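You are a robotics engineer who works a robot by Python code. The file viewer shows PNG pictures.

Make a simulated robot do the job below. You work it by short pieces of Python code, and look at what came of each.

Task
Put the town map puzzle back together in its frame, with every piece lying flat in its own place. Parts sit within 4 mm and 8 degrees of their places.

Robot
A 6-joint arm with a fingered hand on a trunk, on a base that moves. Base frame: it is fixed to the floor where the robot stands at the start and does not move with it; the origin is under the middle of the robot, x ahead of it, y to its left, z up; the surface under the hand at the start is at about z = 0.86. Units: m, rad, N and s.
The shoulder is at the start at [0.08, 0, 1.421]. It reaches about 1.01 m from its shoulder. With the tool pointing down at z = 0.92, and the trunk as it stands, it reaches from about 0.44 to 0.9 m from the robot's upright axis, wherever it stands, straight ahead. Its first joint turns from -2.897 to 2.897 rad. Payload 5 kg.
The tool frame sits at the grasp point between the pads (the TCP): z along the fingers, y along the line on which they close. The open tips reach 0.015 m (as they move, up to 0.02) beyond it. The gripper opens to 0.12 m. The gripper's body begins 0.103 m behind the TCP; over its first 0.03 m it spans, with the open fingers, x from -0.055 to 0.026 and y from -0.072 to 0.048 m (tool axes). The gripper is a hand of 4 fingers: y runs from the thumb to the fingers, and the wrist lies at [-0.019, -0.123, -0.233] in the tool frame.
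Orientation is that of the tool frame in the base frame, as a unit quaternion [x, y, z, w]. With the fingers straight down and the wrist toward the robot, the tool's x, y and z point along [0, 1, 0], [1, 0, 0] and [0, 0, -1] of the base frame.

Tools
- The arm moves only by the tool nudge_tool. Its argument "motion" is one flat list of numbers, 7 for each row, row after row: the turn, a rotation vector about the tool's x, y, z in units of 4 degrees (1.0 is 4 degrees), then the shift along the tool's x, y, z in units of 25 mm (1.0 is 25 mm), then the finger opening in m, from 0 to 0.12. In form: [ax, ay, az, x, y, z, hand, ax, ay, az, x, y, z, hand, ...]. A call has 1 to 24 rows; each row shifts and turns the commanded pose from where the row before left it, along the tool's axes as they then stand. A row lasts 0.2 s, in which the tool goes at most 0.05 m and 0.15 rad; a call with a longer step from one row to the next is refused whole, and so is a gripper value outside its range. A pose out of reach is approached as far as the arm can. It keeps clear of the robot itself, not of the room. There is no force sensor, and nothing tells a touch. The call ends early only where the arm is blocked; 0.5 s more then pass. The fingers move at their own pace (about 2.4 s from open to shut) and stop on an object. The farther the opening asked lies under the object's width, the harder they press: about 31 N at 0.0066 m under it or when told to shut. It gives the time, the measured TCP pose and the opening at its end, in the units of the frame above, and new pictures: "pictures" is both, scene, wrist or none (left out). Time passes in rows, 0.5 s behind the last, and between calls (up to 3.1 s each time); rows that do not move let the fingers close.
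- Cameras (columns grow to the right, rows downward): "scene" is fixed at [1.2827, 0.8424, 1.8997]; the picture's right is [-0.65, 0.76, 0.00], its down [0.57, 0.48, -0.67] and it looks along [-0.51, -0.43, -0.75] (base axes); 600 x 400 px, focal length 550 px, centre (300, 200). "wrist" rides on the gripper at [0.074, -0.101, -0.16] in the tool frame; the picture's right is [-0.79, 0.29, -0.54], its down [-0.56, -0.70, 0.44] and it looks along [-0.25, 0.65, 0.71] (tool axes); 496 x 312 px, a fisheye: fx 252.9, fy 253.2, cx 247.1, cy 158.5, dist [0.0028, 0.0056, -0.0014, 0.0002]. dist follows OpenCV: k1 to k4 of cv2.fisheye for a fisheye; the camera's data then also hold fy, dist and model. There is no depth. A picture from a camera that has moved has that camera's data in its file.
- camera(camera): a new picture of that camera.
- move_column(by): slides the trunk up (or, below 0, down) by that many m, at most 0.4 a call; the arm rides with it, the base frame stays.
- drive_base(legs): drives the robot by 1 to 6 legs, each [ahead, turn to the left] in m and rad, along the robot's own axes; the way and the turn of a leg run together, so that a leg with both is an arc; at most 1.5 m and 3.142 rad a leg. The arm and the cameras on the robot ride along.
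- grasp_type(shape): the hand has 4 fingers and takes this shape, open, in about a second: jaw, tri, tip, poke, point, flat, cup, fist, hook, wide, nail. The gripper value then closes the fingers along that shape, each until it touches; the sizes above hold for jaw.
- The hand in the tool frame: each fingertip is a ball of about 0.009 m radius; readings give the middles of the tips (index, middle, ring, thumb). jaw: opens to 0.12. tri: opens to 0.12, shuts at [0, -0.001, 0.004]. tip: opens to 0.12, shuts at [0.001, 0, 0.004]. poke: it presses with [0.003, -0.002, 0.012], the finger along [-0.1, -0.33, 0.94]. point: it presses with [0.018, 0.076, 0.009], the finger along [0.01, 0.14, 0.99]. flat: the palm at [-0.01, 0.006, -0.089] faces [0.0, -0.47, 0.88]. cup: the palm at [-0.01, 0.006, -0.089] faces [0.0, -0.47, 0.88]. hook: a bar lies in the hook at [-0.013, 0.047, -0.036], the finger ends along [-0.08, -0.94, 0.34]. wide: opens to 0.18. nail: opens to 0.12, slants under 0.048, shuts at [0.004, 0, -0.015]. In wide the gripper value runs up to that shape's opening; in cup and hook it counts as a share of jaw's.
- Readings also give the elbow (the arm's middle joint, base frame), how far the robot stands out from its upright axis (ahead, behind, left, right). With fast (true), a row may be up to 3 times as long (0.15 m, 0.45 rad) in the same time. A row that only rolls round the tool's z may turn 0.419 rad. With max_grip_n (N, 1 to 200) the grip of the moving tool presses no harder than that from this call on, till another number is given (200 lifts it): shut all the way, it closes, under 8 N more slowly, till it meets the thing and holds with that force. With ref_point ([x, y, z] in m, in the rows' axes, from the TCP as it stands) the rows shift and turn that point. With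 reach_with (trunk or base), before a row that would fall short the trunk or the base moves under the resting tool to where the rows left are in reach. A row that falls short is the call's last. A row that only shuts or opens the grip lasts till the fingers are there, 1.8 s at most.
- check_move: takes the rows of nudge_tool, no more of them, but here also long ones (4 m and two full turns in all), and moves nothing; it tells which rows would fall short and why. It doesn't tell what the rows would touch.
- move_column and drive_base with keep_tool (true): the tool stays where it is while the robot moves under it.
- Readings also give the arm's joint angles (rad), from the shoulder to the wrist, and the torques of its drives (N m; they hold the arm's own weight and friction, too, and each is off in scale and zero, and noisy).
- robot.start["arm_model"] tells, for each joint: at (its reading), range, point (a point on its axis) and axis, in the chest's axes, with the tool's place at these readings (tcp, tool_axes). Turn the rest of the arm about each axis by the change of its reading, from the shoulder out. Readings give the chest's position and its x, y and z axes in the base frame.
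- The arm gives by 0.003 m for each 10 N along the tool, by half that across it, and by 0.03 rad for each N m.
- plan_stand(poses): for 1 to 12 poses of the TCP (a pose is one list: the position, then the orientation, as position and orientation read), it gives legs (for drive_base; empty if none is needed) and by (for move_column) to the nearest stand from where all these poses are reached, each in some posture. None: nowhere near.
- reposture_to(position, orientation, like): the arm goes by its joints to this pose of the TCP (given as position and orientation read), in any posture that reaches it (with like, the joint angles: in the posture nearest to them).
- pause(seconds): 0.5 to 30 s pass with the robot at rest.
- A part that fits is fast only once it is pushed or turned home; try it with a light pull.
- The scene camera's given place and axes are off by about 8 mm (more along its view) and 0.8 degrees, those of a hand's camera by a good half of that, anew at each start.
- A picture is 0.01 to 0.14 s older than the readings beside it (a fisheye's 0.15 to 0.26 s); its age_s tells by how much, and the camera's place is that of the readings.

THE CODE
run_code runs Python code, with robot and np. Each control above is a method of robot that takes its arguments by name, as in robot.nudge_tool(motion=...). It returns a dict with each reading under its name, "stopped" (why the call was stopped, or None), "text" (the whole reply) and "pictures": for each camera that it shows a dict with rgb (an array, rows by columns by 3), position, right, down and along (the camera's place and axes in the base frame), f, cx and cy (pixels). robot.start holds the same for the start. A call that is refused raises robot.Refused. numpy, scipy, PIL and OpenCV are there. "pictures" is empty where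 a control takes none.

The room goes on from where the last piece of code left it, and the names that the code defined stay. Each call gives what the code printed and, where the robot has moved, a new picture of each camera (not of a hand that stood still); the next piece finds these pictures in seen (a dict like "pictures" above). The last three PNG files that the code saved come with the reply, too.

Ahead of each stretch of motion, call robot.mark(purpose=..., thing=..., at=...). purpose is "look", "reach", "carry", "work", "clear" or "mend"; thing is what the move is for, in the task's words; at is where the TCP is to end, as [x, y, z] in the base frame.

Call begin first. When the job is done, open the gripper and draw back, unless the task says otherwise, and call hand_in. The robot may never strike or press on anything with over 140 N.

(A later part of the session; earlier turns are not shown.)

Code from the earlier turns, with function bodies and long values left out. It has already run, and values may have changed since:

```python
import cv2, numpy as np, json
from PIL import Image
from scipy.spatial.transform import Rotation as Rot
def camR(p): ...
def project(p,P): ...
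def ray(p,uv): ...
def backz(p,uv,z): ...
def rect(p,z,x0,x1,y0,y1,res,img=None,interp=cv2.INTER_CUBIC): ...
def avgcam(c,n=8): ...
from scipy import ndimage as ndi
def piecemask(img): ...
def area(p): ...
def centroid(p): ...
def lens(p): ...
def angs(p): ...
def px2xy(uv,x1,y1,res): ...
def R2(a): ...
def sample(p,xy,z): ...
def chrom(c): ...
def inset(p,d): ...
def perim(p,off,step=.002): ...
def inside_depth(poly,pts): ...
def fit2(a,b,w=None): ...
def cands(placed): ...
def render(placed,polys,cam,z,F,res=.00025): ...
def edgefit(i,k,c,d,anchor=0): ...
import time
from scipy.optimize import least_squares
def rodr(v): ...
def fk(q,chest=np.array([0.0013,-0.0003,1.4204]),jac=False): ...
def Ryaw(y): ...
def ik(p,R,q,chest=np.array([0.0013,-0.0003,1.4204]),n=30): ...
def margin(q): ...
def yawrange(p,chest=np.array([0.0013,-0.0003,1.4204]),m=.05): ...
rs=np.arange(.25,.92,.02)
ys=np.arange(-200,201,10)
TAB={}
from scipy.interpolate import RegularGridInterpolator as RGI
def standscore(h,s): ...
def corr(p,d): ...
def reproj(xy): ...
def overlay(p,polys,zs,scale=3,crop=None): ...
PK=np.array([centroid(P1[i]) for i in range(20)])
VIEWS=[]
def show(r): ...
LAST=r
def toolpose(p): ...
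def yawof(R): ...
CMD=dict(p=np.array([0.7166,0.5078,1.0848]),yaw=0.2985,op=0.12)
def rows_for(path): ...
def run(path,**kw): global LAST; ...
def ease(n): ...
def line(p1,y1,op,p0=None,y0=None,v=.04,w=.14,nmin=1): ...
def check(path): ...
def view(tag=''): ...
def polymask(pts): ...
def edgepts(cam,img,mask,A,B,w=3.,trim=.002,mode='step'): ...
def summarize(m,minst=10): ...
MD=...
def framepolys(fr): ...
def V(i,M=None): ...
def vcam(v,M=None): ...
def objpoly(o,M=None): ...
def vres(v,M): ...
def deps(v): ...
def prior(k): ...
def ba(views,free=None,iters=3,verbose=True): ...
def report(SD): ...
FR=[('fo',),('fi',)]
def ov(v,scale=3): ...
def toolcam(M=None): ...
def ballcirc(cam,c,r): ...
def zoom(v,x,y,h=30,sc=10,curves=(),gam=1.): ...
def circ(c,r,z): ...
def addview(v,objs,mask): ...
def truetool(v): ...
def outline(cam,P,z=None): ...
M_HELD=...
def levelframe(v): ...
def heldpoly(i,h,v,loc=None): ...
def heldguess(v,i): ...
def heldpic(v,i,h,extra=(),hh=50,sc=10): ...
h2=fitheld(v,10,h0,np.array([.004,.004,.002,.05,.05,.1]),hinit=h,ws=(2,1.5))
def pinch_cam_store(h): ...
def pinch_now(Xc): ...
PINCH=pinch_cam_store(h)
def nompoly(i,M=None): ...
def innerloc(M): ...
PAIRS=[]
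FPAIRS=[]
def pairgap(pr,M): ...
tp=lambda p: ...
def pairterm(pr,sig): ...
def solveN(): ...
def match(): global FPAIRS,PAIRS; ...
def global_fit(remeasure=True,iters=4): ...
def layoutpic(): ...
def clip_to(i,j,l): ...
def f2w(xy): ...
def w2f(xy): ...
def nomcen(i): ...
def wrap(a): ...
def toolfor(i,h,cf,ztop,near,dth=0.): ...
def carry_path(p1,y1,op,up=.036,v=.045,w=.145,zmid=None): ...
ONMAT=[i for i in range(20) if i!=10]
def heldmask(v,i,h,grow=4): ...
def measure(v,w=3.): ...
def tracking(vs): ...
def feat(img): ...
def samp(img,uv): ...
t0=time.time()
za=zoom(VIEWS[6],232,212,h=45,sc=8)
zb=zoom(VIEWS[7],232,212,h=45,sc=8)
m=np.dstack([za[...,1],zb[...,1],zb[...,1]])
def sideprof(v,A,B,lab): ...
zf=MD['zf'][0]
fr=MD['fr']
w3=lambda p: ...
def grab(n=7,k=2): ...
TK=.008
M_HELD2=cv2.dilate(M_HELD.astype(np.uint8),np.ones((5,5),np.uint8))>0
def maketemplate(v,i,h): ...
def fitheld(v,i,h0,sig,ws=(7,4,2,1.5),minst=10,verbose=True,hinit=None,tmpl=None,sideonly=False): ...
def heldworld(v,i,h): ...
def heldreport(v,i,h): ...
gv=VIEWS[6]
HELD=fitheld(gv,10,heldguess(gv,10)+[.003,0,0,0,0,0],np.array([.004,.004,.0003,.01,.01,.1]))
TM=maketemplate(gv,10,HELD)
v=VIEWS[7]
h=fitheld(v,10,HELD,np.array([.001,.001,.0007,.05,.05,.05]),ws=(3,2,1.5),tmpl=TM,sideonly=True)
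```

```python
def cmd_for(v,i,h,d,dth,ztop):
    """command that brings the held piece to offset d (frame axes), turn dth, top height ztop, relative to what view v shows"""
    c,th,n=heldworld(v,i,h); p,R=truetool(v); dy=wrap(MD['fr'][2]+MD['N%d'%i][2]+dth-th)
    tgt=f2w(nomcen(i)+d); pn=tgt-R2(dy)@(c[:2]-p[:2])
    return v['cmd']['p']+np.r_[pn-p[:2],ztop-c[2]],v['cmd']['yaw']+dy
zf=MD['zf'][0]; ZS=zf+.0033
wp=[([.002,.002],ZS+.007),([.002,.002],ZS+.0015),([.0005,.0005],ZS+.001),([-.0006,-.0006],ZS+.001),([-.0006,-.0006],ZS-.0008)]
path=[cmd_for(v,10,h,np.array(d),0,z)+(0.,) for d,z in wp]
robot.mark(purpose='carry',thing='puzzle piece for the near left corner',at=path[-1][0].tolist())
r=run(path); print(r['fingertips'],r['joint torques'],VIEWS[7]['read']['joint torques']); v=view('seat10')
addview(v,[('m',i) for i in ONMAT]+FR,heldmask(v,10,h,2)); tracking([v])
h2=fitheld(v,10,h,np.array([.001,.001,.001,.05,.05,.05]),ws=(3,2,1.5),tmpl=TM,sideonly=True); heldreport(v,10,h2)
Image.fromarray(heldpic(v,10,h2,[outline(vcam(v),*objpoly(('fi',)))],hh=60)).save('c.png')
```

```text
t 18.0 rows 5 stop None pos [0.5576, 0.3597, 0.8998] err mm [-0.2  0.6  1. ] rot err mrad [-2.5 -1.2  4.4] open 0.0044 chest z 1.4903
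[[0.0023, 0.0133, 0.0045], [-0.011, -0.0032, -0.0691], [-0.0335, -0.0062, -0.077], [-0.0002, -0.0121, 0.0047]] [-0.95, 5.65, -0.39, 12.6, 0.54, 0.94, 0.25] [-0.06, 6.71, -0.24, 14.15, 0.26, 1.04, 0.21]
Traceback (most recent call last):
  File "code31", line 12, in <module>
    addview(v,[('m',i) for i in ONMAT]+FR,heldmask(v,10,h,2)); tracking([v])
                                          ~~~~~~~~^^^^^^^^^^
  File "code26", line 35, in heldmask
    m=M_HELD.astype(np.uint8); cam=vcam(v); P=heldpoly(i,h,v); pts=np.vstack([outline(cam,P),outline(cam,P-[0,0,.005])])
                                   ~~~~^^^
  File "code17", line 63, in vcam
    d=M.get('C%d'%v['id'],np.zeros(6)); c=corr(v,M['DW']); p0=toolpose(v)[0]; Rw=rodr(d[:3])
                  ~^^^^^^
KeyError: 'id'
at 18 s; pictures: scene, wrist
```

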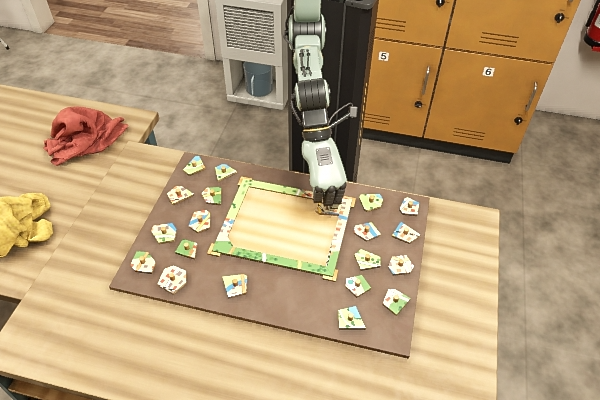

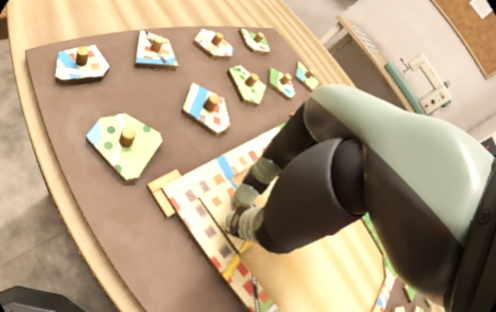

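```python
def view(tag=''):
    v=grab(); v['read']=LAST; v['cmd']=dict(CMD); v['tag']=tag; v['id']=len(VIEWS); VIEWS.append(v); return v
v['id']=8
addview(v,[('m',i) for i in ONMAT]+FR,heldmask(v,10,h,5)); tracking(VIEWS[7:])
h2=fitheld(v,10,h,np.array([.001,.001,.001,.05,.05,.05]),ws=(3,2,1.5),tmpl=TM,sideonly=True); heldreport(v,10,h2)
Image.fromarray(heldpic(v,10,h2,[outline(vcam(v),*objpoly(('fi',)))],hh=60)).save('c.png')
Image.fromarray(zoom(v,240,212,h=60,sc=10)).save('a.png')
```

```text
view 8 n 94 mad 0.91 pose corr [ 0.9 -1.4 -0.2  1.5 -1.8  0.7]
7 hov10 vis [ 1.1 -1.   1.5] [-1.2 -2.2 -1. ] read [-0.8  0.4  0.5] pic [-1.2 -1.2  1.1]
8 seat10 vis [ 0.7 -1.   2.5] [-0.9 -2.8  2.8] read [-0.2  0.6  1. ] pic [-0.8  0.8  1.8]
held 10 xyz [  5.06  -1.43 -17.43] tilt,turn [-1.32, 1.16, -56.45] sd [0.09 0.06 0.14] [0.06 0.07 0.03] edges [0 1 4] res [-3.2 -0.9 -1.6 -0.7 -1.6  0.6] tex 0.01
piece 10 off nominal mm [-0.45 -0.45] deg 0.06 top above rim 3.45 tilt(frame) deg [-1.8  0.3]
at 18 s; pictures: c.png, a.png
```

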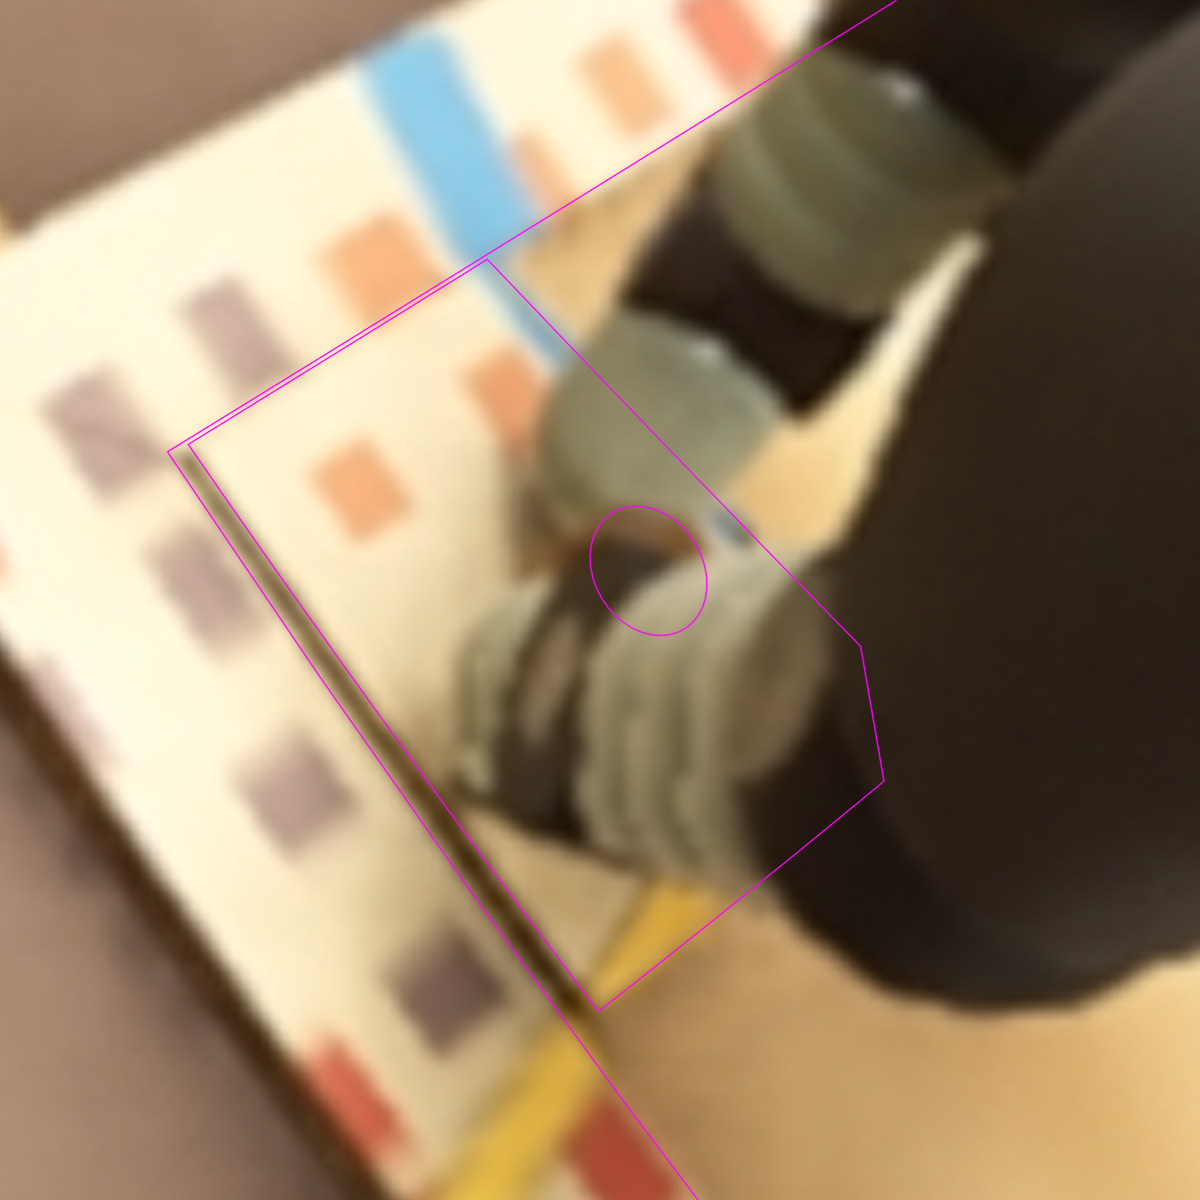

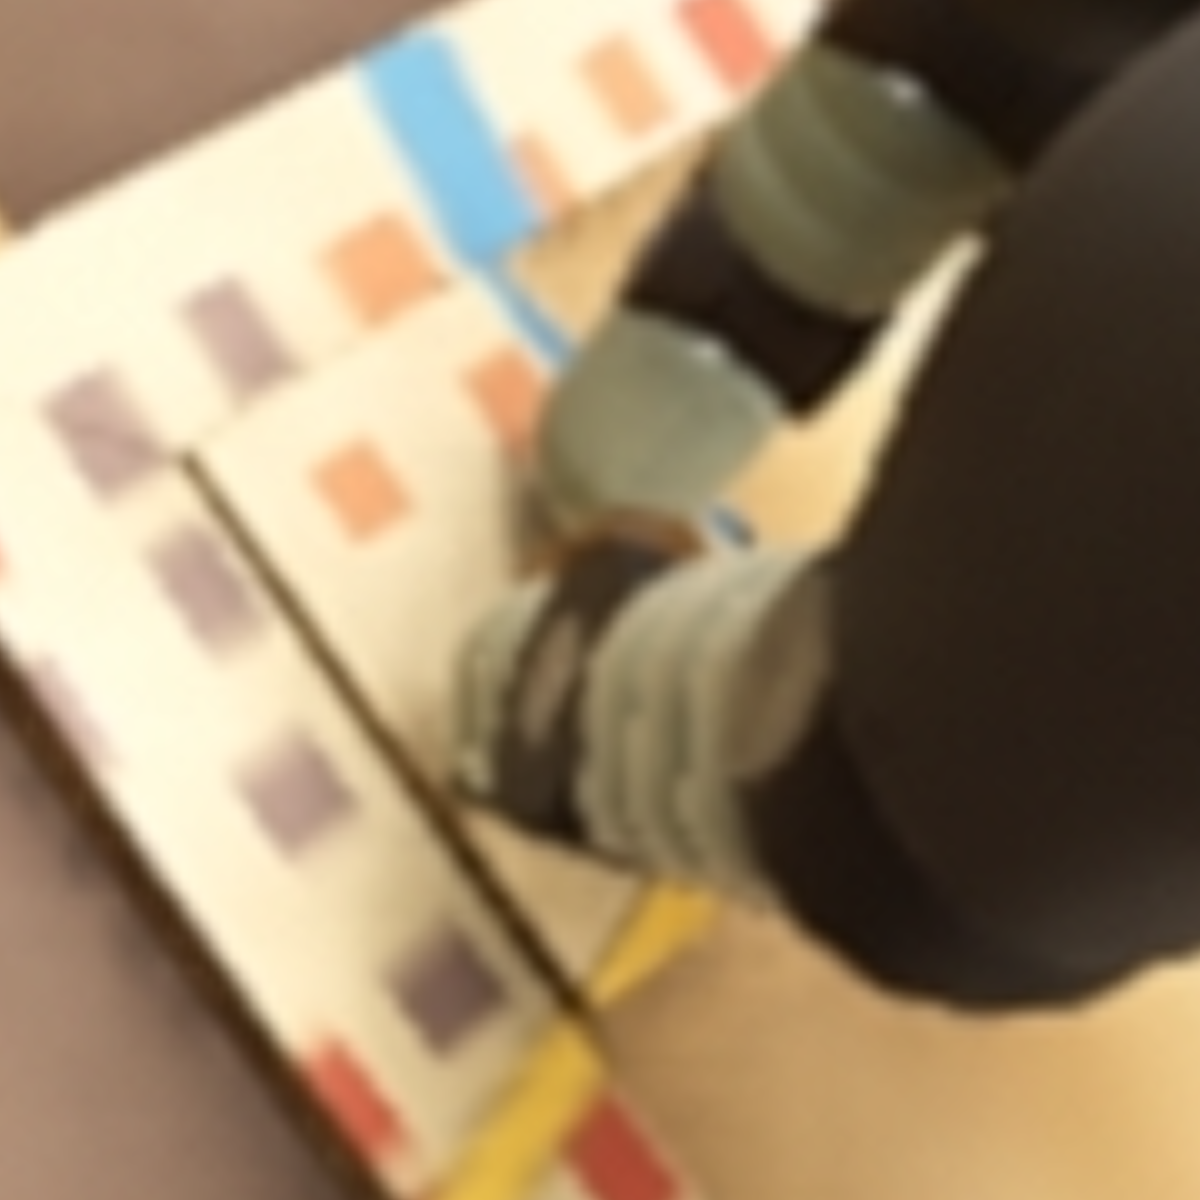

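```python
robot.mark(purpose='work',thing='puzzle piece for the near left corner',at=(CMD['p']-[0,0,.0022]).tolist())
r=run([(CMD['p']+np.r_[R2(MD['fr'][2])@[.0002,.0002],-.0022],CMD['yaw'],0.)]); print(r['fingertips'],r['joint torques']); v=view('press10')
addview(v,[('m',i) for i in ONMAT]+FR,heldmask(v,10,h2,5)); tracking(VIEWS[8:])
h3=fitheld(v,10,h2,np.array([.001,.001,.001,.05,.05,.05]),ws=(3,2,1.5),tmpl=TM,sideonly=True); heldreport(v,10,h3)
Image.fromarray(zoom(v,240,212,h=60,sc=8)).save('a.png')
```

```text
t 18.3 rows 1 stop None pos [0.5577, 0.3599, 0.8995] err mm [-0.4  0.9  2.9] rot err mrad [ 1.2 -2.5  3.8] open 0.0043 chest z 1.4908
[[0.0023, 0.0133, 0.0045], [-0.011, -0.0032, -0.0691], [-0.0335, -0.0062, -0.077], [-0.0002, -0.0121, 0.0047]] [-1.12, 4.43, -1.07, 10.36, 0.35, 0.58, 0.02]
view 9 n 94 mad 0.78 pose corr [ 1.5  0.6 -0.7  1.2 -1.  -0.8]
8 seat10 vis [ 0.7 -1.   2.5] [-0.9 -2.8  2.8] read [-0.2  0.6  1. ] pic [-0.8  0.8  1.8]
9 press10 vis [ 0.6 -0.8  4.1] [-0.5 -2.9  2.8] read [-0.4  0.9  2.9] pic [-0.7  0.3  4.9]
held 10 xyz [  5.19  -1.63 -17.73] tilt,turn [-1.42, 0.78, -56.62] sd [0.09 0.06 0.15] [0.06 0.07 0.04] edges [0 1 4] res [-4.  -1.  -1.8 -1.3 -1.   0.2] tex 0.01
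piece 10 off nominal mm [-0.45 -0.01] deg -0.10 top above rim 2.53 tilt(frame) deg [-1.7 -0.1]
at 18 s; pictures: scene, wrist, a.png
```

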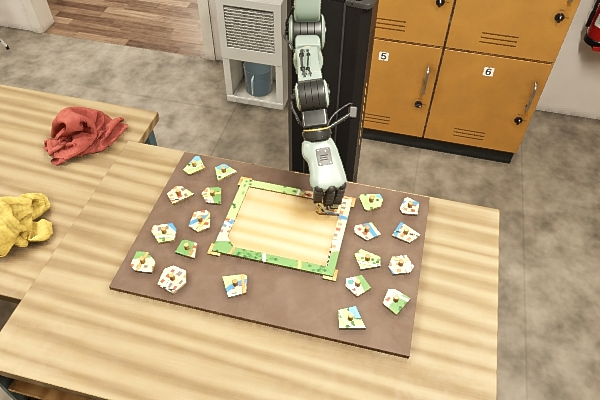

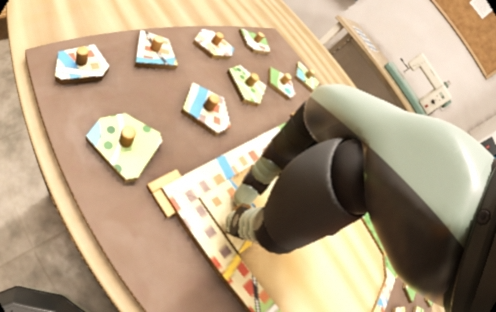

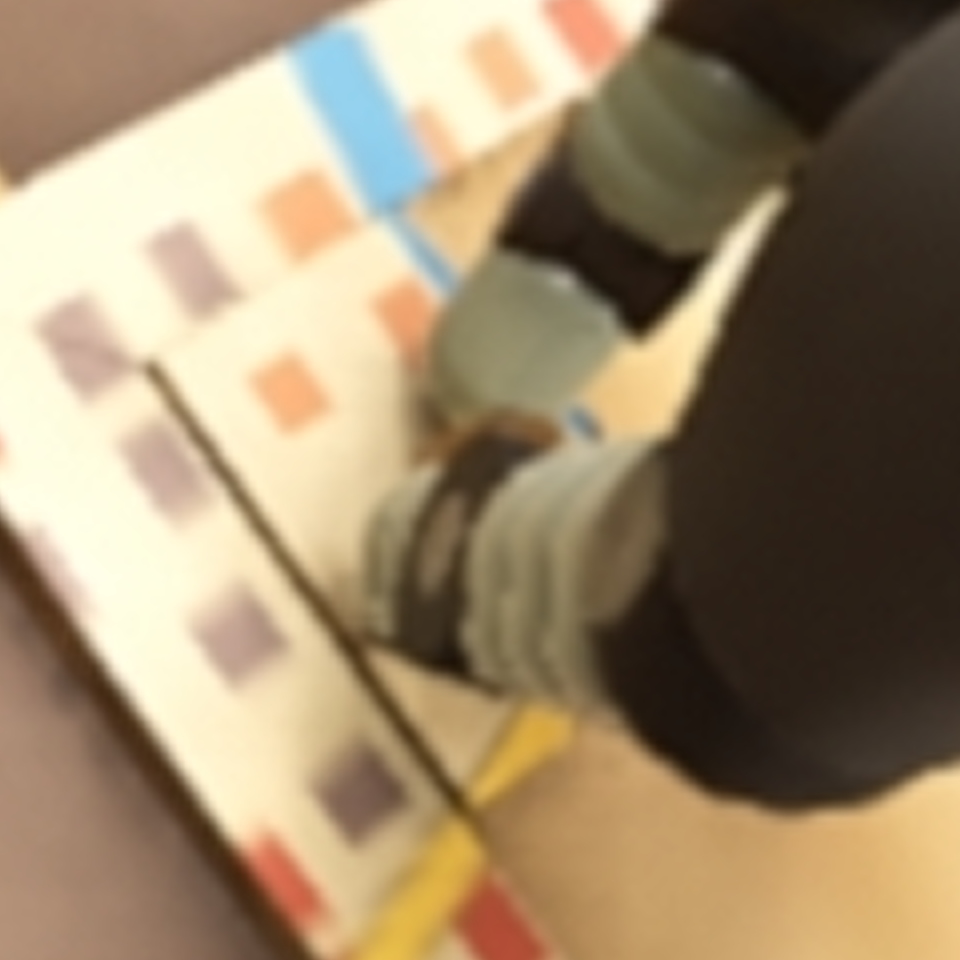

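```python
SH=np.array([0.1875,0.028])+R2(0.2985)@[0.0799,0]
fM=RGI((rs,ys),TAB[1.49][0],bounds_error=False,fill_value=-1); fE=RGI((rs,ys),np.nan_to_num(TAB[1.49][1][...,0]),bounds_error=False,fill_value=0)
def marg(xy,psi):
    a=xy-SH; r=np.hypot(*a); rel=np.degrees(psi-np.arctan2(a[1],a[0])); m=fM(np.c_[np.full(len(psi),r),rel])
    wr=np.linalg.norm(a-np.c_[np.cos(psi),np.sin(psi)]*.123,axis=1)   # wrist's distance from the shoulder axis
    return np.minimum(m,(wr-.26)*5)
def turnof(i): return wrap(MD['N%d'%i][2]+MD['fr'][2])
def planyaws(order,y0):
    psi=np.radians(np.arange(-130,171,3.)); prev=[(0,y0,[])]
    for i in order:
        opts=[]
        for k in (-2*np.pi,0,2*np.pi):
            t=turnof(i)+k; m=np.minimum(marg(centroid(V(i)),psi),marg(f2w(nomcen(i)),psi+t))
            opts+=[(p,p+t,mm) for p,mm in zip(psi,m) if mm>.05]
        cur=[]
        for a,b,mm in opts:
            c,_,l=min(((c+abs(a-y),y,l) for c,y,l in prev),key=lambda x:x[0]); cur.append((c+abs(b-a)+12*max(0,.25-mm),b,l+[(i,a,b,mm)]))
        prev=cur
    return min(prev,key=lambda x:x[0])
import random
BEFORE={17:[],2:[],4:[17,2],11:[],1:[11],0:[11],14:[2,1],18:[1,0,14],6:[],3:[6],8:[6,17],15:[3,8,13],7:[],12:[7],9:[7,0],16:[12,9],13:[3,12],19:[15,16,13],5:[4,14,18,19]}
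def rndorder(rng):
    o=[]
    while len(o)<19:
        c=[i for i in BEFORE if i not in o and all(j in o for j in BEFORE[i])]; o.append(rng.choice(c))
    return o
# feasible yaw windows
psi=np.radians(np.arange(-130,171,3.)); WIN={}
for i in BEFORE:
    WIN[i]=[]
    for k in (-2*np.pi,0,2*np.pi):
        t=turnof(i)+k; m=np.minimum(marg(centroid(V(i)),psi),marg(f2w(nomcen(i)),psi+t))
        if m.max()>.05:
            ok=psi[m>min(.2,m.max()-.02)]; WIN[i].append((ok.min(),ok.max(),t)); print(i,np.degrees(WIN[i][-1]).round(),round(m.max(),2))
def quick(o):
    y=CMD['yaw']; p=f2w(nomcen(10)); c=0
    for i in o:
        cc,a,t=min((max(abs(np.clip(y,lo,hi)-y)/.145,np.linalg.norm(PK[i]-p)/.045)+.3*abs(np.clip(y,lo,hi)-y)/.145+abs(t)/.145,np.clip(y,lo,hi),t) for lo,hi,t in WIN[i]); c+=cc; y=a+t; p=CEN[i]
    return c
CEN={i:f2w(nomcen(i)) for i in range(20)}; rng=random.Random(1)
best=min((rndorder(rng) for _ in range(1500)),key=quick); bq=quick(best)
valid=lambda o: all(o.index(j)<o.index(i) for i in o for j in BEFORE[i])
for _ in range(6000):
    o=best[:]; x=o.pop(rng.randrange(19)); o.insert(rng.randrange(19),x)
    if valid(o) and quick(o)<=bq: best,bq=o,quick(o)
ORDER=best; print(ORDER,bq); c,_,l=planyaws(ORDER,CMD['yaw']); YAW={i:(a,b) for i,a,b,m in l}; print([(i,round(np.degrees(a)),round(np.degrees(b)),round(float(m),2)) for i,a,b,m in l])
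```

```text
17 [ 38. 149. -61.] 0.56
2 [-70. -31. 132.] 0.39
4 [-22.  89.  -5.] 0.55
11 [  62.   68. -104.] 0.25
1 [-58. -43. 131.] 0.27
0 [ 17.  56. -58.] 0.37
14 [-31.  14.  82.] 0.38
18 [-4. 38. 56.] 0.4
6 [-79.  38.  95.] 0.61
3 [  68.   74. -109.] 0.24
8 [-46.  11. 108.] 0.52
15 [  71.  137. -105.] 0.56
7 [-55. -52. 172.] 0.13
12 [ 14.  92. -62.] 0.61
9 [-16.  86. -32.] 0.6
16 [-16.  56.  44.] 0.52
13 [  89.  110. -132.] 0.38
19 [  2. 101.   6.] 0.58
5 [  83.   92. -116.] 0.27
[17, 6, 11, 7, 3, 12, 8, 13, 2, 0, 9, 1, 15, 14, 18, 16, 4, 19, 5] 304.44425757749565
[(17, 44, -17, 0.26), (6, -28, 67, 0.59), (11, 65, -39, 0.25), (7, -55, 117, 0.13), (3, 71, -38, 0.24), (12, 26, -36, 0.32), (8, -34, 74, 0.49), (13, 92, -40, 0.25), (2, -64, 68, 0.27), (0, 50, -8, 0.27), (9, -10, -42, 0.27), (1, -49, 82, 0.27), (15, 83, -22, 0.33), (14, -22, 60, 0.26), (18, 8, 64, 0.33), (16, 44, 88, 0.32), (4, 86, 81, 0.24), (19, 83, 89, 0.35), (5, 89, -27, 0.27)]
at 18 s; pictures: none, as the robot has not moved
```

```python
MD['zq']=MD['zf']+.0028
PLACED=[]; GPRI={}
M_OP=polymask([(234,190),(262,143),(303,95),(320,80),(496,150),(496,312),(440,312),(385,270),(365,222),(290,270),(250,260),(224,255),(216,238),(222,217),(256,215),(263,205),(243,204)])
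def setG(i,c,th):
    # G: pose of PK[i]
    MD['G%d'%i]=np.r_[c[:2]+R2(th)@(PK[i]-centroid(V(i))),th]
def placed_off(i):
    g=MD['G%d'%i]; c=g[:2]+R2(g[2])@(centroid(V(i))-PK[i]); return w2f(c)-nomcen(i),wrap(g[2]-MD['fr'][2]-MD['N%d'%i][2])
def pre_path(i,release=True):
    yaw=YAW[i][0]; p1=np.r_[centroid(V(i))-R2(yaw)@pinch_now(PINCH)[:2],MD['zp'][0]+.043]; p0=CMD['p'].copy(); y0=CMD['yaw']
    n=max(int(np.ceil(np.linalg.norm((p1-p0)[:2])/.045))+1,3); ny=int(np.ceil(abs(yaw-y0)/.145))+1; n=max(n,ny-1)
    s=np.r_[0,0,ease(n)]; sy=np.r_[0,ease(n+1)]; z=np.full(n+2,p1[2]+.012); z[0]=p0[2]+.009; z[1]=p0[2]+.026; z[-2]=p1[2]+.009; z[-1]=p1[2]
    path=[(np.r_[p0[:2]+s[k]*(p1-p0)[:2],z[k]],y0+sy[k]*(yaw-y0),.024) for k in range(n+2)]
    return path
def go_next(i,prev,unload=.0008):
    p=CMD['p']+[0,0,unload]; y=CMD['yaw']; rel=[(p,y,.024),(p,y,.024)]
    keep=CMD['p']; CMD['p']=p; path=pre_path(i); CMD['p']=keep
    t=check(rel+path) if len(path)<=22 else check(path)
    assert 'every row is in reach' in t,t
    robot.mark(purpose='clear',thing='puzzle piece %d'%prev,at=(p+[0,0,.026]).tolist())
    run(rel+path[:1]) 
    robot.mark(purpose='reach',thing='puzzle piece %d'%i,at=[*path[-1][0][:2],MD['zp'][0]+.015])
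    run(path[1:])
    v=view('pre%d'%i); addview(v,[('m',j) for j in ONMAT]+FR,static_mask(v,M_OP)); tracking([v]); return v
def static_mask(v,base):
    """hand plus the placed pieces (for frame and mat edges)"""
    m=base.astype(np.uint8); cam=vcam(v); k=np.zeros_like(m)
    for j in PLACED:
        P,z=objpoly(('q',j))
        if ((np.c_[P,np.full(len(P),z)]-cam['position'])@cam['along']).min()<.02: continue
        cv2.fillConvexPoly(k,cv2.convexHull(np.round(outline(cam,P,z)).astype(np.int32)),1)
    return (m|cv2.dilate(k,np.ones((5,5),np.uint8)))>0
c,th,n=heldworld(VIEWS[9],10,h3); setG(10,c,th); PLACED.append(10); print(placed_off(10))
v=go_next(17,10,unload=.002)
SD=global_fit(); report(SD); print('gap',MD['gap'],'pinch',pinch_now(PINCH)); tracking(VIEWS[3:])
Image.fromarray(overlay(vcam(v),*zip(*[objpoly(o) for o in v['objs']+[('q',j) for j in PLACED]]))).save('a.png')
s=robot.camera(camera='scene')['pictures']['scene']['rgb']; Image.fromarray(s[165:290,200:365]).resize((990,750),Image.BICUBIC).save('b.png')
```

```text
(array([-4.53575745e-04, -6.64217758e-06]), np.float64(-0.0018160910555149457))
t 19.4 rows 3 stop None pos [0.5579, 0.3595, 0.9089] err mm [-0.2  0.5  1.3] rot err mrad [-2.5 -1.2  4.4] open 0.0222 chest z 1.4907
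t 21.3 rows 7 stop None pos [0.5045, 0.5463, 0.9226] err mm [-0.7  0.4 -0.1] rot err mrad [-0.8 -1.8  1.7] open 0.0244 chest z 1.4907
view 10 n 50 mad 0.88 pose corr [-4.3 -2.8  1.4  1.3 -2.9  1.2]
10 pre17 vis [-0.  -2.2  0.5] [-7.3 -4.5  1.1] read [-0.7  0.4 -0.1] pic [-1.4  0.6 -0.7]
DW [-0.6  1.5  4.6  2.7  1.1  5.4] +- [0.8 0.7 0.8 1.3 1.1 1.8]
zp [878.6] +- [2.4]
zf [879.3] +- [2.4]
fr [  530.2   379.6 -1132.1   241.4   191.7    21.2    24.2] +- [0.3 0.3 0.9 0.3 0.2 0.1 0.5]
bias [168.4 237.6 120.7 194. ] +- [33.6 33.6 64.  76.8]
gap [0.00107631] pinch [ 0.00243743 -0.0005146  -0.01676976]
3 app10 vis [ 0.6 -0.2  1.2] [ 2.1 -5.3 -1.4] read [-0.1  0.5  0.4] pic [0.3 0.1 1.4]
4 pre10 vis [-0.9  0.3 -0.6] [-2.9  2.7 -0.7] read [-0.6  0.4 -1. ] pic [-0.1  0.2  0.1]
5 at10 vis [-0.2  0.6  1.3] [-2.3  2.4 -0.4] read [-0.3  1.   0.9] pic [ 0.8 -0.2  0.5]
6 grip10 vis [0.2 0.6 0.6] [-1.6  1.1 -1. ] read [-0.1  0.2 -0.2] pic [ 0.3 -0.2 -0.1]
7 hov10 vis [ 0.4 -0.3  1.2] [-0.9 -1.6 -1.1] read [-0.8  0.4  0.5] pic [-1.2 -1.2  1.1]
8 seat10 vis [-0.1 -0.3  2.2] [-0.8 -1.9  2.6] read [-0.2  0.6  1. ] pic [-0.8  0.8  1.8]
9 press10 vis [-0.2 -0.   3.7] [-0.3 -2.   2.7] read [-0.4  0.9  2.9] pic [-0.7  0.3  4.9]
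10 pre17 vis [-0.3 -0.9  0.4] [-6.1 -3.3  1.4] read [-0.7  0.4 -0.1] pic [-1.4  0.6 -0.7]
at 21 s; pictures: scene, wrist, a.png, b.png
```

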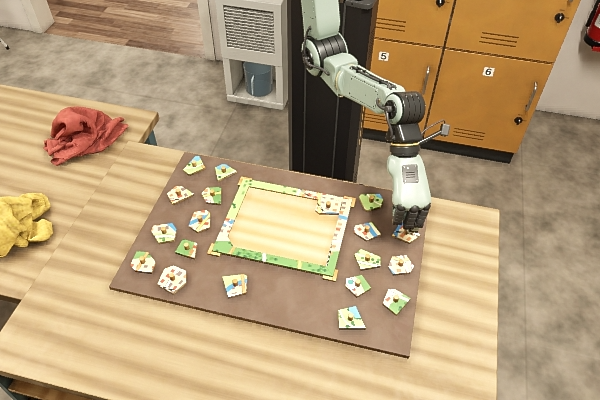

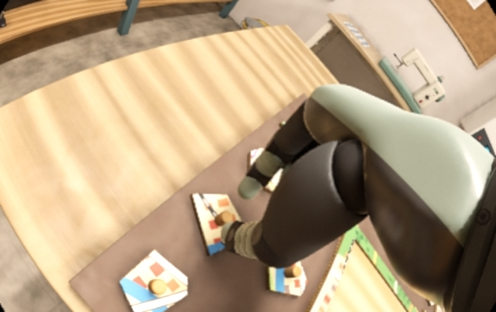

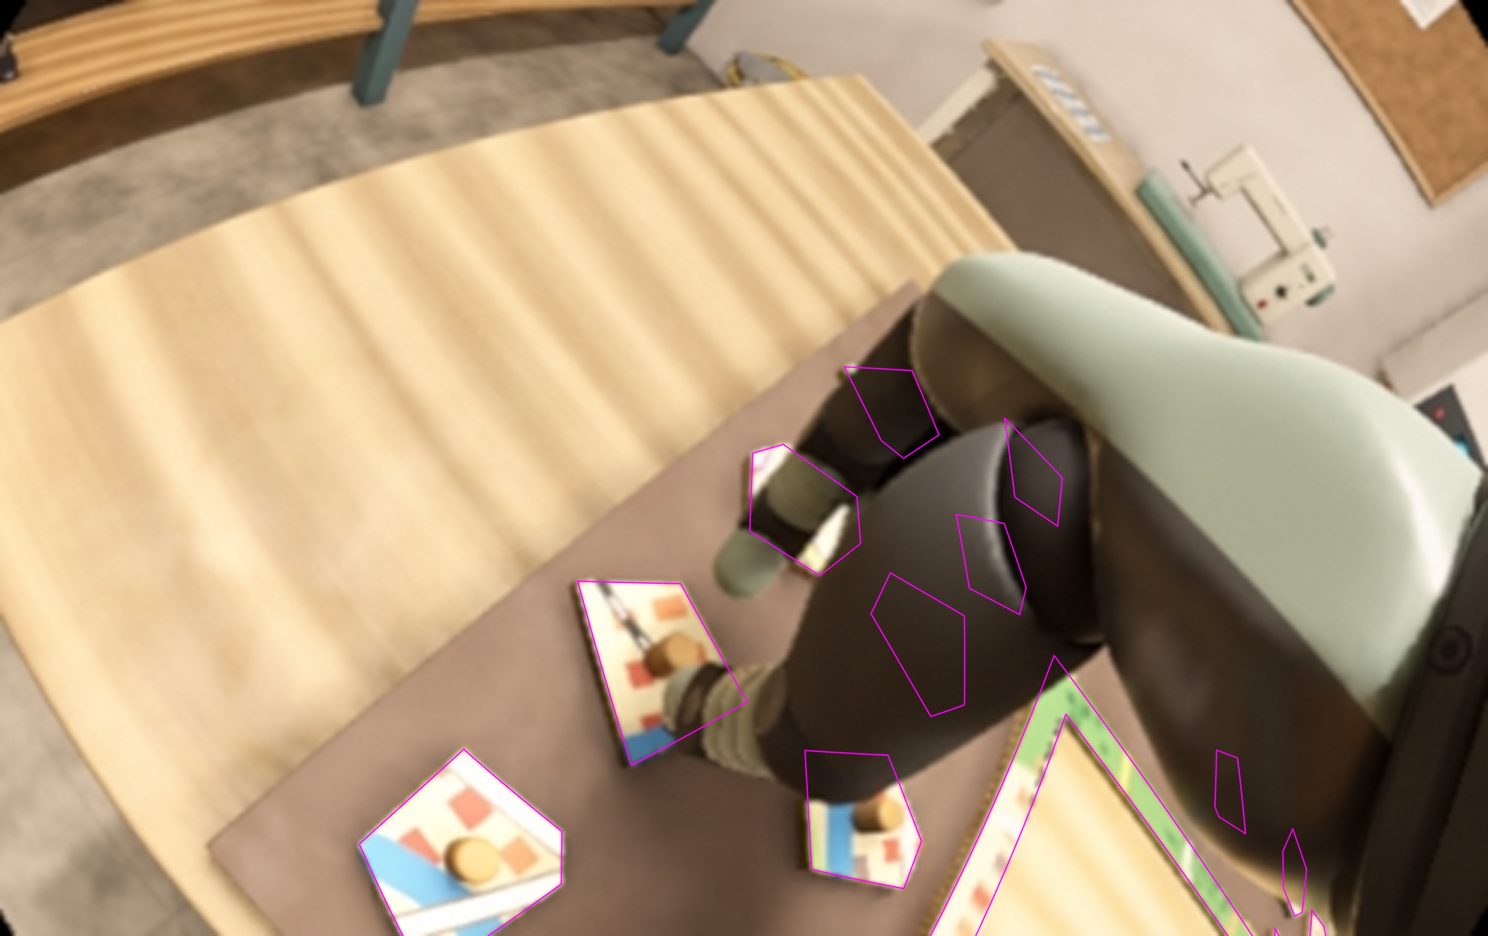

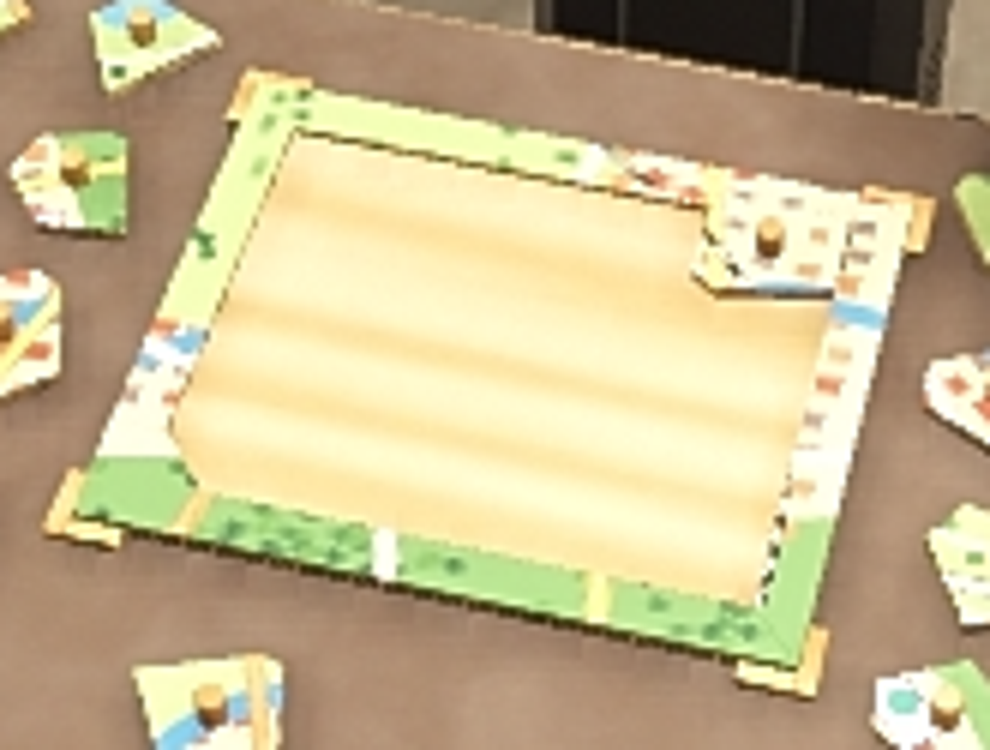

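```python
def objpoly(o,M=None):
    M=M or MD
    if o[0]=='m': return V(o[1],M),M['zp'][0]
    if o[0]=='fo': return framepolys(M['fr'])[1],M['zf'][0]
    if o[0]=='fi': return framepolys(M['fr'])[0][::-1],M['zf'][0]
    if o[0]=='q': return qmap(o[1],V(o[1],M)-centroid(V(o[1],M)),M),M['zf'][0]+M['zq'][0]
def qmap(i,L,M=None):
    M=M or MD; g=M['G%d'%i]; fr=M['fr']; return (L@R2(M['N%d'%i][2]+g[2]).T+centroid(nompoly(i,M))+g[:2])@R2(fr[2]).T+fr[:2]
MD['G10']=np.array([-.00045,-.0002,0.]); MD['zq']=np.array([.003])
def placed_off(i): return MD['G%d'%i][:2].copy(),MD['G%d'%i][2]
for n in (7,9,10,3):
    v=VIEWS[n]; r=vres(v,MD); sg=np.hypot(v['A'][:,3],np.clip(v['A'][:,4]/.2,0,1)*.12); d={}
    for x,e,s in zip(v['obs'],r,sg): d.setdefault(x[0],[]).append('%.1f%s'%(e*s,'s' if x[6]>.1 else ''))
    print(n,'mad',np.median(np.abs(r))*1.48)
    for o in d: print('   ',o,' '.join(d[o]))
```

```text
7 mad 0.6568158684914133
    ('m', 6) 0.3 0.2
    ('m', 11) -0.0s -0.0s
    ('m', 12) 0.1s 0.2s 0.1s -0.0s 0.1 0.1
    ('m', 13) 0.1s 0.1s 0.1s 0.2s 0.1s 0.1s -0.3 0.3
    ('m', 14) 0.2 0.1 0.2s 0.2s 0.1s 0.1s 0.1 0.1 0.2 0.4
    ('m', 15) -0.0 0.3 -0.0 -0.0 0.2s 0.2s 0.1s -0.3s -0.0 -0.4
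    ('m', 16) -0.1 -0.1 0.2s 0.1s -0.1s 0.0s -0.1 0.0 0.1 -0.0
    ('m', 17) 0.1s 0.0s 0.1s 0.1s -0.0 -0.0 0.2 0.1
    ('m', 18) -0.1 0.0 0.0 0.0 0.0s -0.0s -0.2s 0.0s -0.1 -0.1 0.1 -0.0 0.0 -0.0
    ('m', 19) -0.0 -0.1 -0.1s -0.0s -0.0s 0.1s 0.0s -0.2s 0.0 -0.0 0.0 0.0
    ('fo',) 0.0s 0.0s 0.0s 0.1s 0.1 0.2 0.2 0.2 0.1 0.1 -0.1 -0.2
    ('fi',) 0.3s 0.3s 0.2s 0.2s -0.0s 0.1s 0.3 0.4 0.6 0.9 0.6 0.4
9 mad 0.5340805676631238
    ('m', 4) -0.3 -0.1
    ('m', 11) 0.2s 0.2s
    ('m', 12) 0.1s 0.2s 0.0s 0.1s 0.1 0.0
    ('m', 13) 0.1s -0.1s -0.0 -0.1 -0.3 0.3
    ('m', 14) -0.0 -0.0 0.3s 0.1s 0.1s -0.1s 0.0 0.1
    ('m', 15) -0.0 0.2 -0.1 0.0 0.1s 0.0s -0.1s -0.0s 0.1 -0.1
    ('m', 16) -0.1s -0.1s 0.1s 0.1s -0.1s -0.0s -0.0 0.1 0.2 0.1
    ('m', 17) -0.2s -0.1s 0.1s -0.0s 0.0 -0.0 0.2 -0.0
    ('m', 18) -0.1 0.0 -0.0 -0.0 -0.0s -0.0s 0.0s 0.0s 0.0 0.1 0.0 -0.0 0.0 0.1
    ('m', 19) 0.0 0.1 -0.1s 0.1s 0.0s 0.2s 0.1s -0.1s 0.0 -0.1 0.1 -0.0
    ('fo',) 0.2s 0.2s 0.1s 0.1s 0.2 0.2 0.4 0.2 0.2 0.1
    ('fi',) -0.1s 0.1s 0.4 0.3 0.3 0.4
10 mad 0.5083182703495759
    ('m', 15) 0.1 0.1 -0.1s -0.3s
    ('m', 16) 0.1s 0.1s -0.1s -0.2s 0.2 0.0 0.0 0.2
    ('m', 17) 0.3s 0.2s -0.1 0.0 0.0 0.1 -0.1 -0.0
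    ('m', 19) -0.1 0.1 -0.1 0.0 0.0 0.2 -0.0 -0.0 -0.0 0.0
    ('fo',) -0.1 -0.2 0.0 0.0 0.2 0.3 -0.0s 0.0s 0.0s 0.1s 0.0s 0.0s
    ('fi',) 0.1s 0.1s 0.1s 0.1s 0.1s 0.1s 0.0s -0.1s
3 mad 0.5567173526509891
    ('m', 9) -0.4s 0.1s 0.0 -0.1
    ('m', 10) 0.1s 0.0s 0.1 0.1 0.4 -0.2 0.1 0.1
    ('m', 11) 0.1s 0.1s 0.2s -0.0s -0.0 0.1 0.1 0.0
    ('m', 12) -0.0 0.1 0.1s 0.2s -0.2s 0.0s -0.1 -0.0 0.1 0.0
    ('m', 13) -0.0 0.1 0.0s 0.0s 0.1s -0.3s 0.0 0.1 0.1 -0.1
    ('m', 14) 0.0 -0.0 -0.0 -0.1 -0.0s 0.1s 0.0s -0.0s 0.1 0.0
    ('m', 15) -0.1 0.2 0.1 0.0 -0.2s -0.2s 0.0s 0.0s 0.0s 0.1s 0.1 0.0
    ('m', 16) -0.0s 0.0s
    ('fo',) -0.1 -0.1 -0.1 -0.1 -0.1 0.0 0.1 -0.0
    ('fi',) -0.3s -0.4s -0.2s -0.3s 0.8s 0.5s
at 21 s; pictures: none, as the robot has not moved
```

```python
def knob_free(cam,X,z,knobs):
    u=(cam['position'][:2]-X)/(cam['position'][2]-z)*.0145; ok=np.ones(len(X),bool)
    for c in knobs:
        t=np.clip(((c-X)*u).sum(1)/np.maximum((u*u).sum(1),1e-12),0,1); ok&=np.linalg.norm(X+t[:,None]*u-c,axis=1)>.0075
    return ok
GS=.0007; gg=np.arange(-.042,.0421,GS); GRID=np.stack(np.meshgrid(gg,gg,indexing='ij'),-1); GSH=GRID.shape[:2]; GF=GRID.reshape(-1,2)
def patch(v,cam,X,z,knobs,mask,ins):
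    if 'feat' not in v: v['feat']=feat(v['avg'])
    P=np.c_[X,np.full(len(X),z)]; uv=project(cam,P); H,W=v['avg'].shape[:2]; q=np.round(uv).astype(int)
    ok=ins&(q[:,0]>2)&(q[:,0]<W-3)&(q[:,1]>2)&(q[:,1]<H-3)&((P-cam['position'])@cam['along']>.03); q=np.clip(q,0,[W-1,H-1])
    if mask is not None: ok&=~mask[q[:,1],q[:,0]]
    ok&=knob_free(cam,X,z,knobs); u=uv.reshape(GSH+(2,)).astype(np.float32)
    c=GSH[0]//2; J=np.array([u[c+1,c]-u[c,c],u[c,c+1]-u[c,c]])/GS/1e3; ppm=np.linalg.svd(J)[1]
    return cv2.remap(v['feat'],u[...,0],u[...,1],cv2.INTER_CUBIC),ok.reshape(GSH),float(np.sqrt(ppm[0]*ppm[1])*.5+ppm[1]*.5)
TEX={}
def maketex(i):
    c=centroid(V(i)); ins=inside_depth(V(i)-c,GF)>.0018; out=[]
    for v in VIEWS:
        if ('m',i) in v.get('objs',()) and sum(x[0]==('m',i) for x in v['obs'])>=4:
            f,ok,ppm=patch(v,vcam(v),GF+c,MD['zp'][0],[c],v['mask'],ins)
            if ok.sum()>200: out.append((f,ok,ppm))
    out.sort(key=lambda x:-x[1].sum()*x[2]**2); TEX[i]=out[:4]
def nblur(a,m,s):
    m=m.astype(np.float32); return cv2.GaussianBlur(a*m[...,None],(0,0),s)/np.maximum(cv2.GaussianBlur(m,(0,0),s),1e-4)[...,None]
def texmeasure(v,j,mask):
    cam=vcam(v); z=MD['zf'][0]+MD['zq'][0]; ins=inside_depth(V(j)-centroid(V(j)),GF)>.0018; kn=[qmap(k,np.zeros((1,2)))[0] for k in PLACED]; x=np.zeros(3); ref=None
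    for it in range(7):
        f,ok,ppm=patch(v,cam,qmap(j,GF@R2(x[2]).T+x[:2]),z,kn,mask,ins)
        if ok.sum()<350 or ppm<.5 or not TEX[j]: return None
        if ref is None: ref=max(TEX[j],key=lambda r:(r[1]&ok).sum()*min(r[2],ppm)**2)
        m=ok&ref[1]
        if m.sum()<350: return None
        s=1.6 if it<2 else .8; a=nblur(f,m,s); b=nblur(ref[0],m,s); a=a-nblur(a,m,4.); b=b-nblur(b,m,4.); mi=cv2.erode(m.astype(np.uint8),np.ones((3,3),np.uint8))>0
        if mi.sum()<200: return None
        gain=np.clip((a[mi]*b[mi]).sum(0)/((b[mi]**2).sum(0)+1e-6),.5,2); b=b*gain
        gx,gy=np.gradient((a+b)/2,GS,axis=(0,1)); gx,gy=gx[mi],gy[mi]; L=GRID[mi]; r=(a-b)[mi]
        J=np.stack([gx,gy,gy*L[:,:1]-gx*L[:,1:]],-1).reshape(-1,3); r=r.ravel(); w=1/(1+(r/.025)**2); Hh=(J*w[:,None]).T@J
        x-=np.linalg.solve(Hh+np.diag([1e3,1e3,1]),J.T@(w*r))
    ncc=(a[mi]*b[mi]).sum()/np.sqrt((a[mi]**2).sum()*(b[mi]**2).sum())
    if ncc<.7 or np.abs(x[:2]).max()>.004: return None
    s2=max((w*r*r).sum()/w.sum(),.006**2)*60/min(ppm,ref[2])**2; C=np.linalg.inv(Hh/s2+np.diag([1e4,1e4,10]))+np.diag([.00015**2,.00015**2,.005**2])/min(ppm,ref[2])**2
    Lk=np.array([[.015,0],[-.015,0]]); uv=project(cam,np.c_[qmap(j,Lk@R2(x[2]).T+x[:2]),[z,z]])
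    return dict(j=j,uv=uv,W=np.linalg.cholesky(np.linalg.inv(C)).T,ncc=ncc,x=x,sd=np.sqrt(np.diag(C)))
def texres(v,t,M):
    j=t['j']; X=backz(vcam(v,M),t['uv'],M['zf'][0]+M['zq'][0])[:,:2]; o=qmap(j,np.array([[0,0],[1.,0]]),M); e=o[1]-o[0]; L=(X-o[0])@np.array([[e[0],-e[1]],[e[1],e[0]]]); d=L[0]-L[1]
    return t['W']@np.r_[L.mean(0),np.arctan2(d[1],d[0])]
NB={}
for i,k,j,l,_,_ in PAIRS+FPAIRS:
    NB[(i,k)]=j
    if j>=0: NB[(j,l)]=i
def localfit(v,mask,loose=(),verbose=True,update=True):
    """camera pose of v and the placed pieces' poses together"""
    G0={j:MD['G%d'%j].copy() for j in PLACED}; ck='C%d'%v['id']; u=dict(v); u.pop('rays',None)
    for it in range(2):
        cam=vcam(v); obs=[]
        for j in PLACED:
            P,z=objpoly(('q',j))
            for k in range(len(P)):
                nb=NB.get((j,k),-1)
                if nb<0 or nb in PLACED: continue
                m=edgepts(cam,v['avg'],mask,np.r_[P[k],z],np.r_[P[(k+1)%len(P)],z],2.5 if it==0 else 1.5)
                if m is None or not .22<m['side']<1.5: continue
                s=summarize(m,14)
                if s: obs+=[(('q',j),k)+x for x in s]
        u['obs']=obs; u['A']=np.array([x[2:] for x in obs]).reshape(-1,5)
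        T=[t for t in (texmeasure(v,j,mask) for j in PLACED) if t]; js=sorted({x[0][1] for x in obs}|{t['j'] for t in T})
        sg={j:np.array([.0008,.0008,.015]) if j in loose else np.array([.0003,.0003,.006]) for j in js}
        def f(x):
            MD[ck]=x[:6].copy()
            for n,j in enumerate(js): MD['G%d'%j]=x[6+3*n:9+3*n].copy()
            return np.concatenate([vres(v,MD),vres(u,MD)]+[texres(v,t,MD) for t in T]+[x[:6]/CSIG]+[(MD['G%d'%j]-G0[j])/sg[j] for j in js])
        x=np.concatenate([MD[ck]]+[MD['G%d'%j] for j in js])
        for _ in range(4):
            r=f(x); J=np.array([(f(x+1e-6*e)-r)/1e-6 for e in np.eye(len(x))]).T; w=1/(1+(r/2.5)**2); w[len(r)-6-3*len(js):]=1; Hh=(J*w[:,None]).T@J; x=x-np.linalg.solve(Hh,J.T@(w*r))
        f(x)
    if verbose:
        C=np.sqrt(np.diag(np.linalg.inv(Hh)))
        print('local: static',len(v['A']),'q edges',len(obs)//2,'tex',[(t['j'],round(float(t['ncc']),2)) for t in T],'cam sd',(C[3:6]*1e3).round(2))
        print('  '+'; '.join('%d: %.1f %.1f %.1f°'%(j,*(MD['G%d'%j][:2]*1e3),np.degrees(MD['G%d'%j][2])) for j in js))
    if not update:
        for j in js: MD['G%d'%j]=G0[j]
CSIG=np.array([.0018]*3+[.0006]*3)
_prior0=prior
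def prior(k):
    if k[0]=='C': return np.zeros(6),CSIG
    return _prior0(k)
maketex(10)
def pick(i,zin=.0155):
    global TM,HELD,PINCH
    v=VIEWS[-1]; p,R=truetool(v); y=CMD['yaw']; pn=pinch_now(PINCH)
    tgt=np.r_[centroid(V(i))-R2(yawof(R))@pn[:2],MD['zp'][0]+zin-.0005]; p1=CMD['p']+tgt-p; p0=CMD['p']
    path=[(np.r_[p1[:2],p1[2]+.016],y,.024),(np.r_[p1[:2],p1[2]+.005],y,.024),(p1,y,.024),(p1,y,.024),(p1,y,0.),(p1,y,0.),(p1,y,0.)]
    robot.mark(purpose='reach',thing='puzzle piece %d'%i,at=p1.tolist())
    r=run(path,max_grip_n=8); print(r['fingertips'][0],r['fingertips'][3]); maketex(i); ONMAT.remove(i); v=view('grip%d'%i)
    return after_pick(v,i)
def after_pick(v,i):
    global TM,HELD
    addview(v,[('m',j) for j in ONMAT]+FR,static_mask(v,heldmask(v,i,heldguess(v,i),5))); tracking([v])
    h0=heldguess(v,i); HELD=fitheld(v,i,h0,np.array([.003,.003,.00025,.006,.006,.1]),ws=(4,2.5,1.5)); TM=maketemplate(v,i,HELD)
    print('moved on closing mm',((HELD-h0)[:3]*1e3).round(1),'deg %.1f'%np.degrees(HELD[5]-h0[5]))
    Image.fromarray(heldpic(v,i,HELD,sc=7)).save('a.png'); return v
v=pick(17)
```

```text
t 24.2 rows 7 stop None pos [0.5062, 0.5491, 0.8952] err mm [0.6 0.8 1.9] rot err mrad [ 5.5 -2.3  1.7] open 0.0086 chest z 1.4907
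[0.0031, 0.0097, 0.0047] [0.0, -0.0159, 0.0032]
view 11 n 24 mad 0.58 pose corr [ 0.6  0.4 -1.8 -1.2  0.1  0. ]
11 grip17 vis [-0.6 -0.3  2.1] [ 5.2 -5.3 -1. ] read [0.6 0.8 1.9] pic [ 0.6 -0.4  2. ]
held 17 xyz [  1.25  -0.89 -16.7 ] tilt,turn [-0.07, 0.63, -43.67] sd [0.17 0.13 0.24] [0.34 0.36 0.3 ] edges [0 1 3] res [ 0.6 -0.6 -1.2  2.  -0.9  1. ] 
moved on closing mm [-0.8  0.2  0. ] deg 0.3
at 24 s; pictures: scene, wrist, a.png
```

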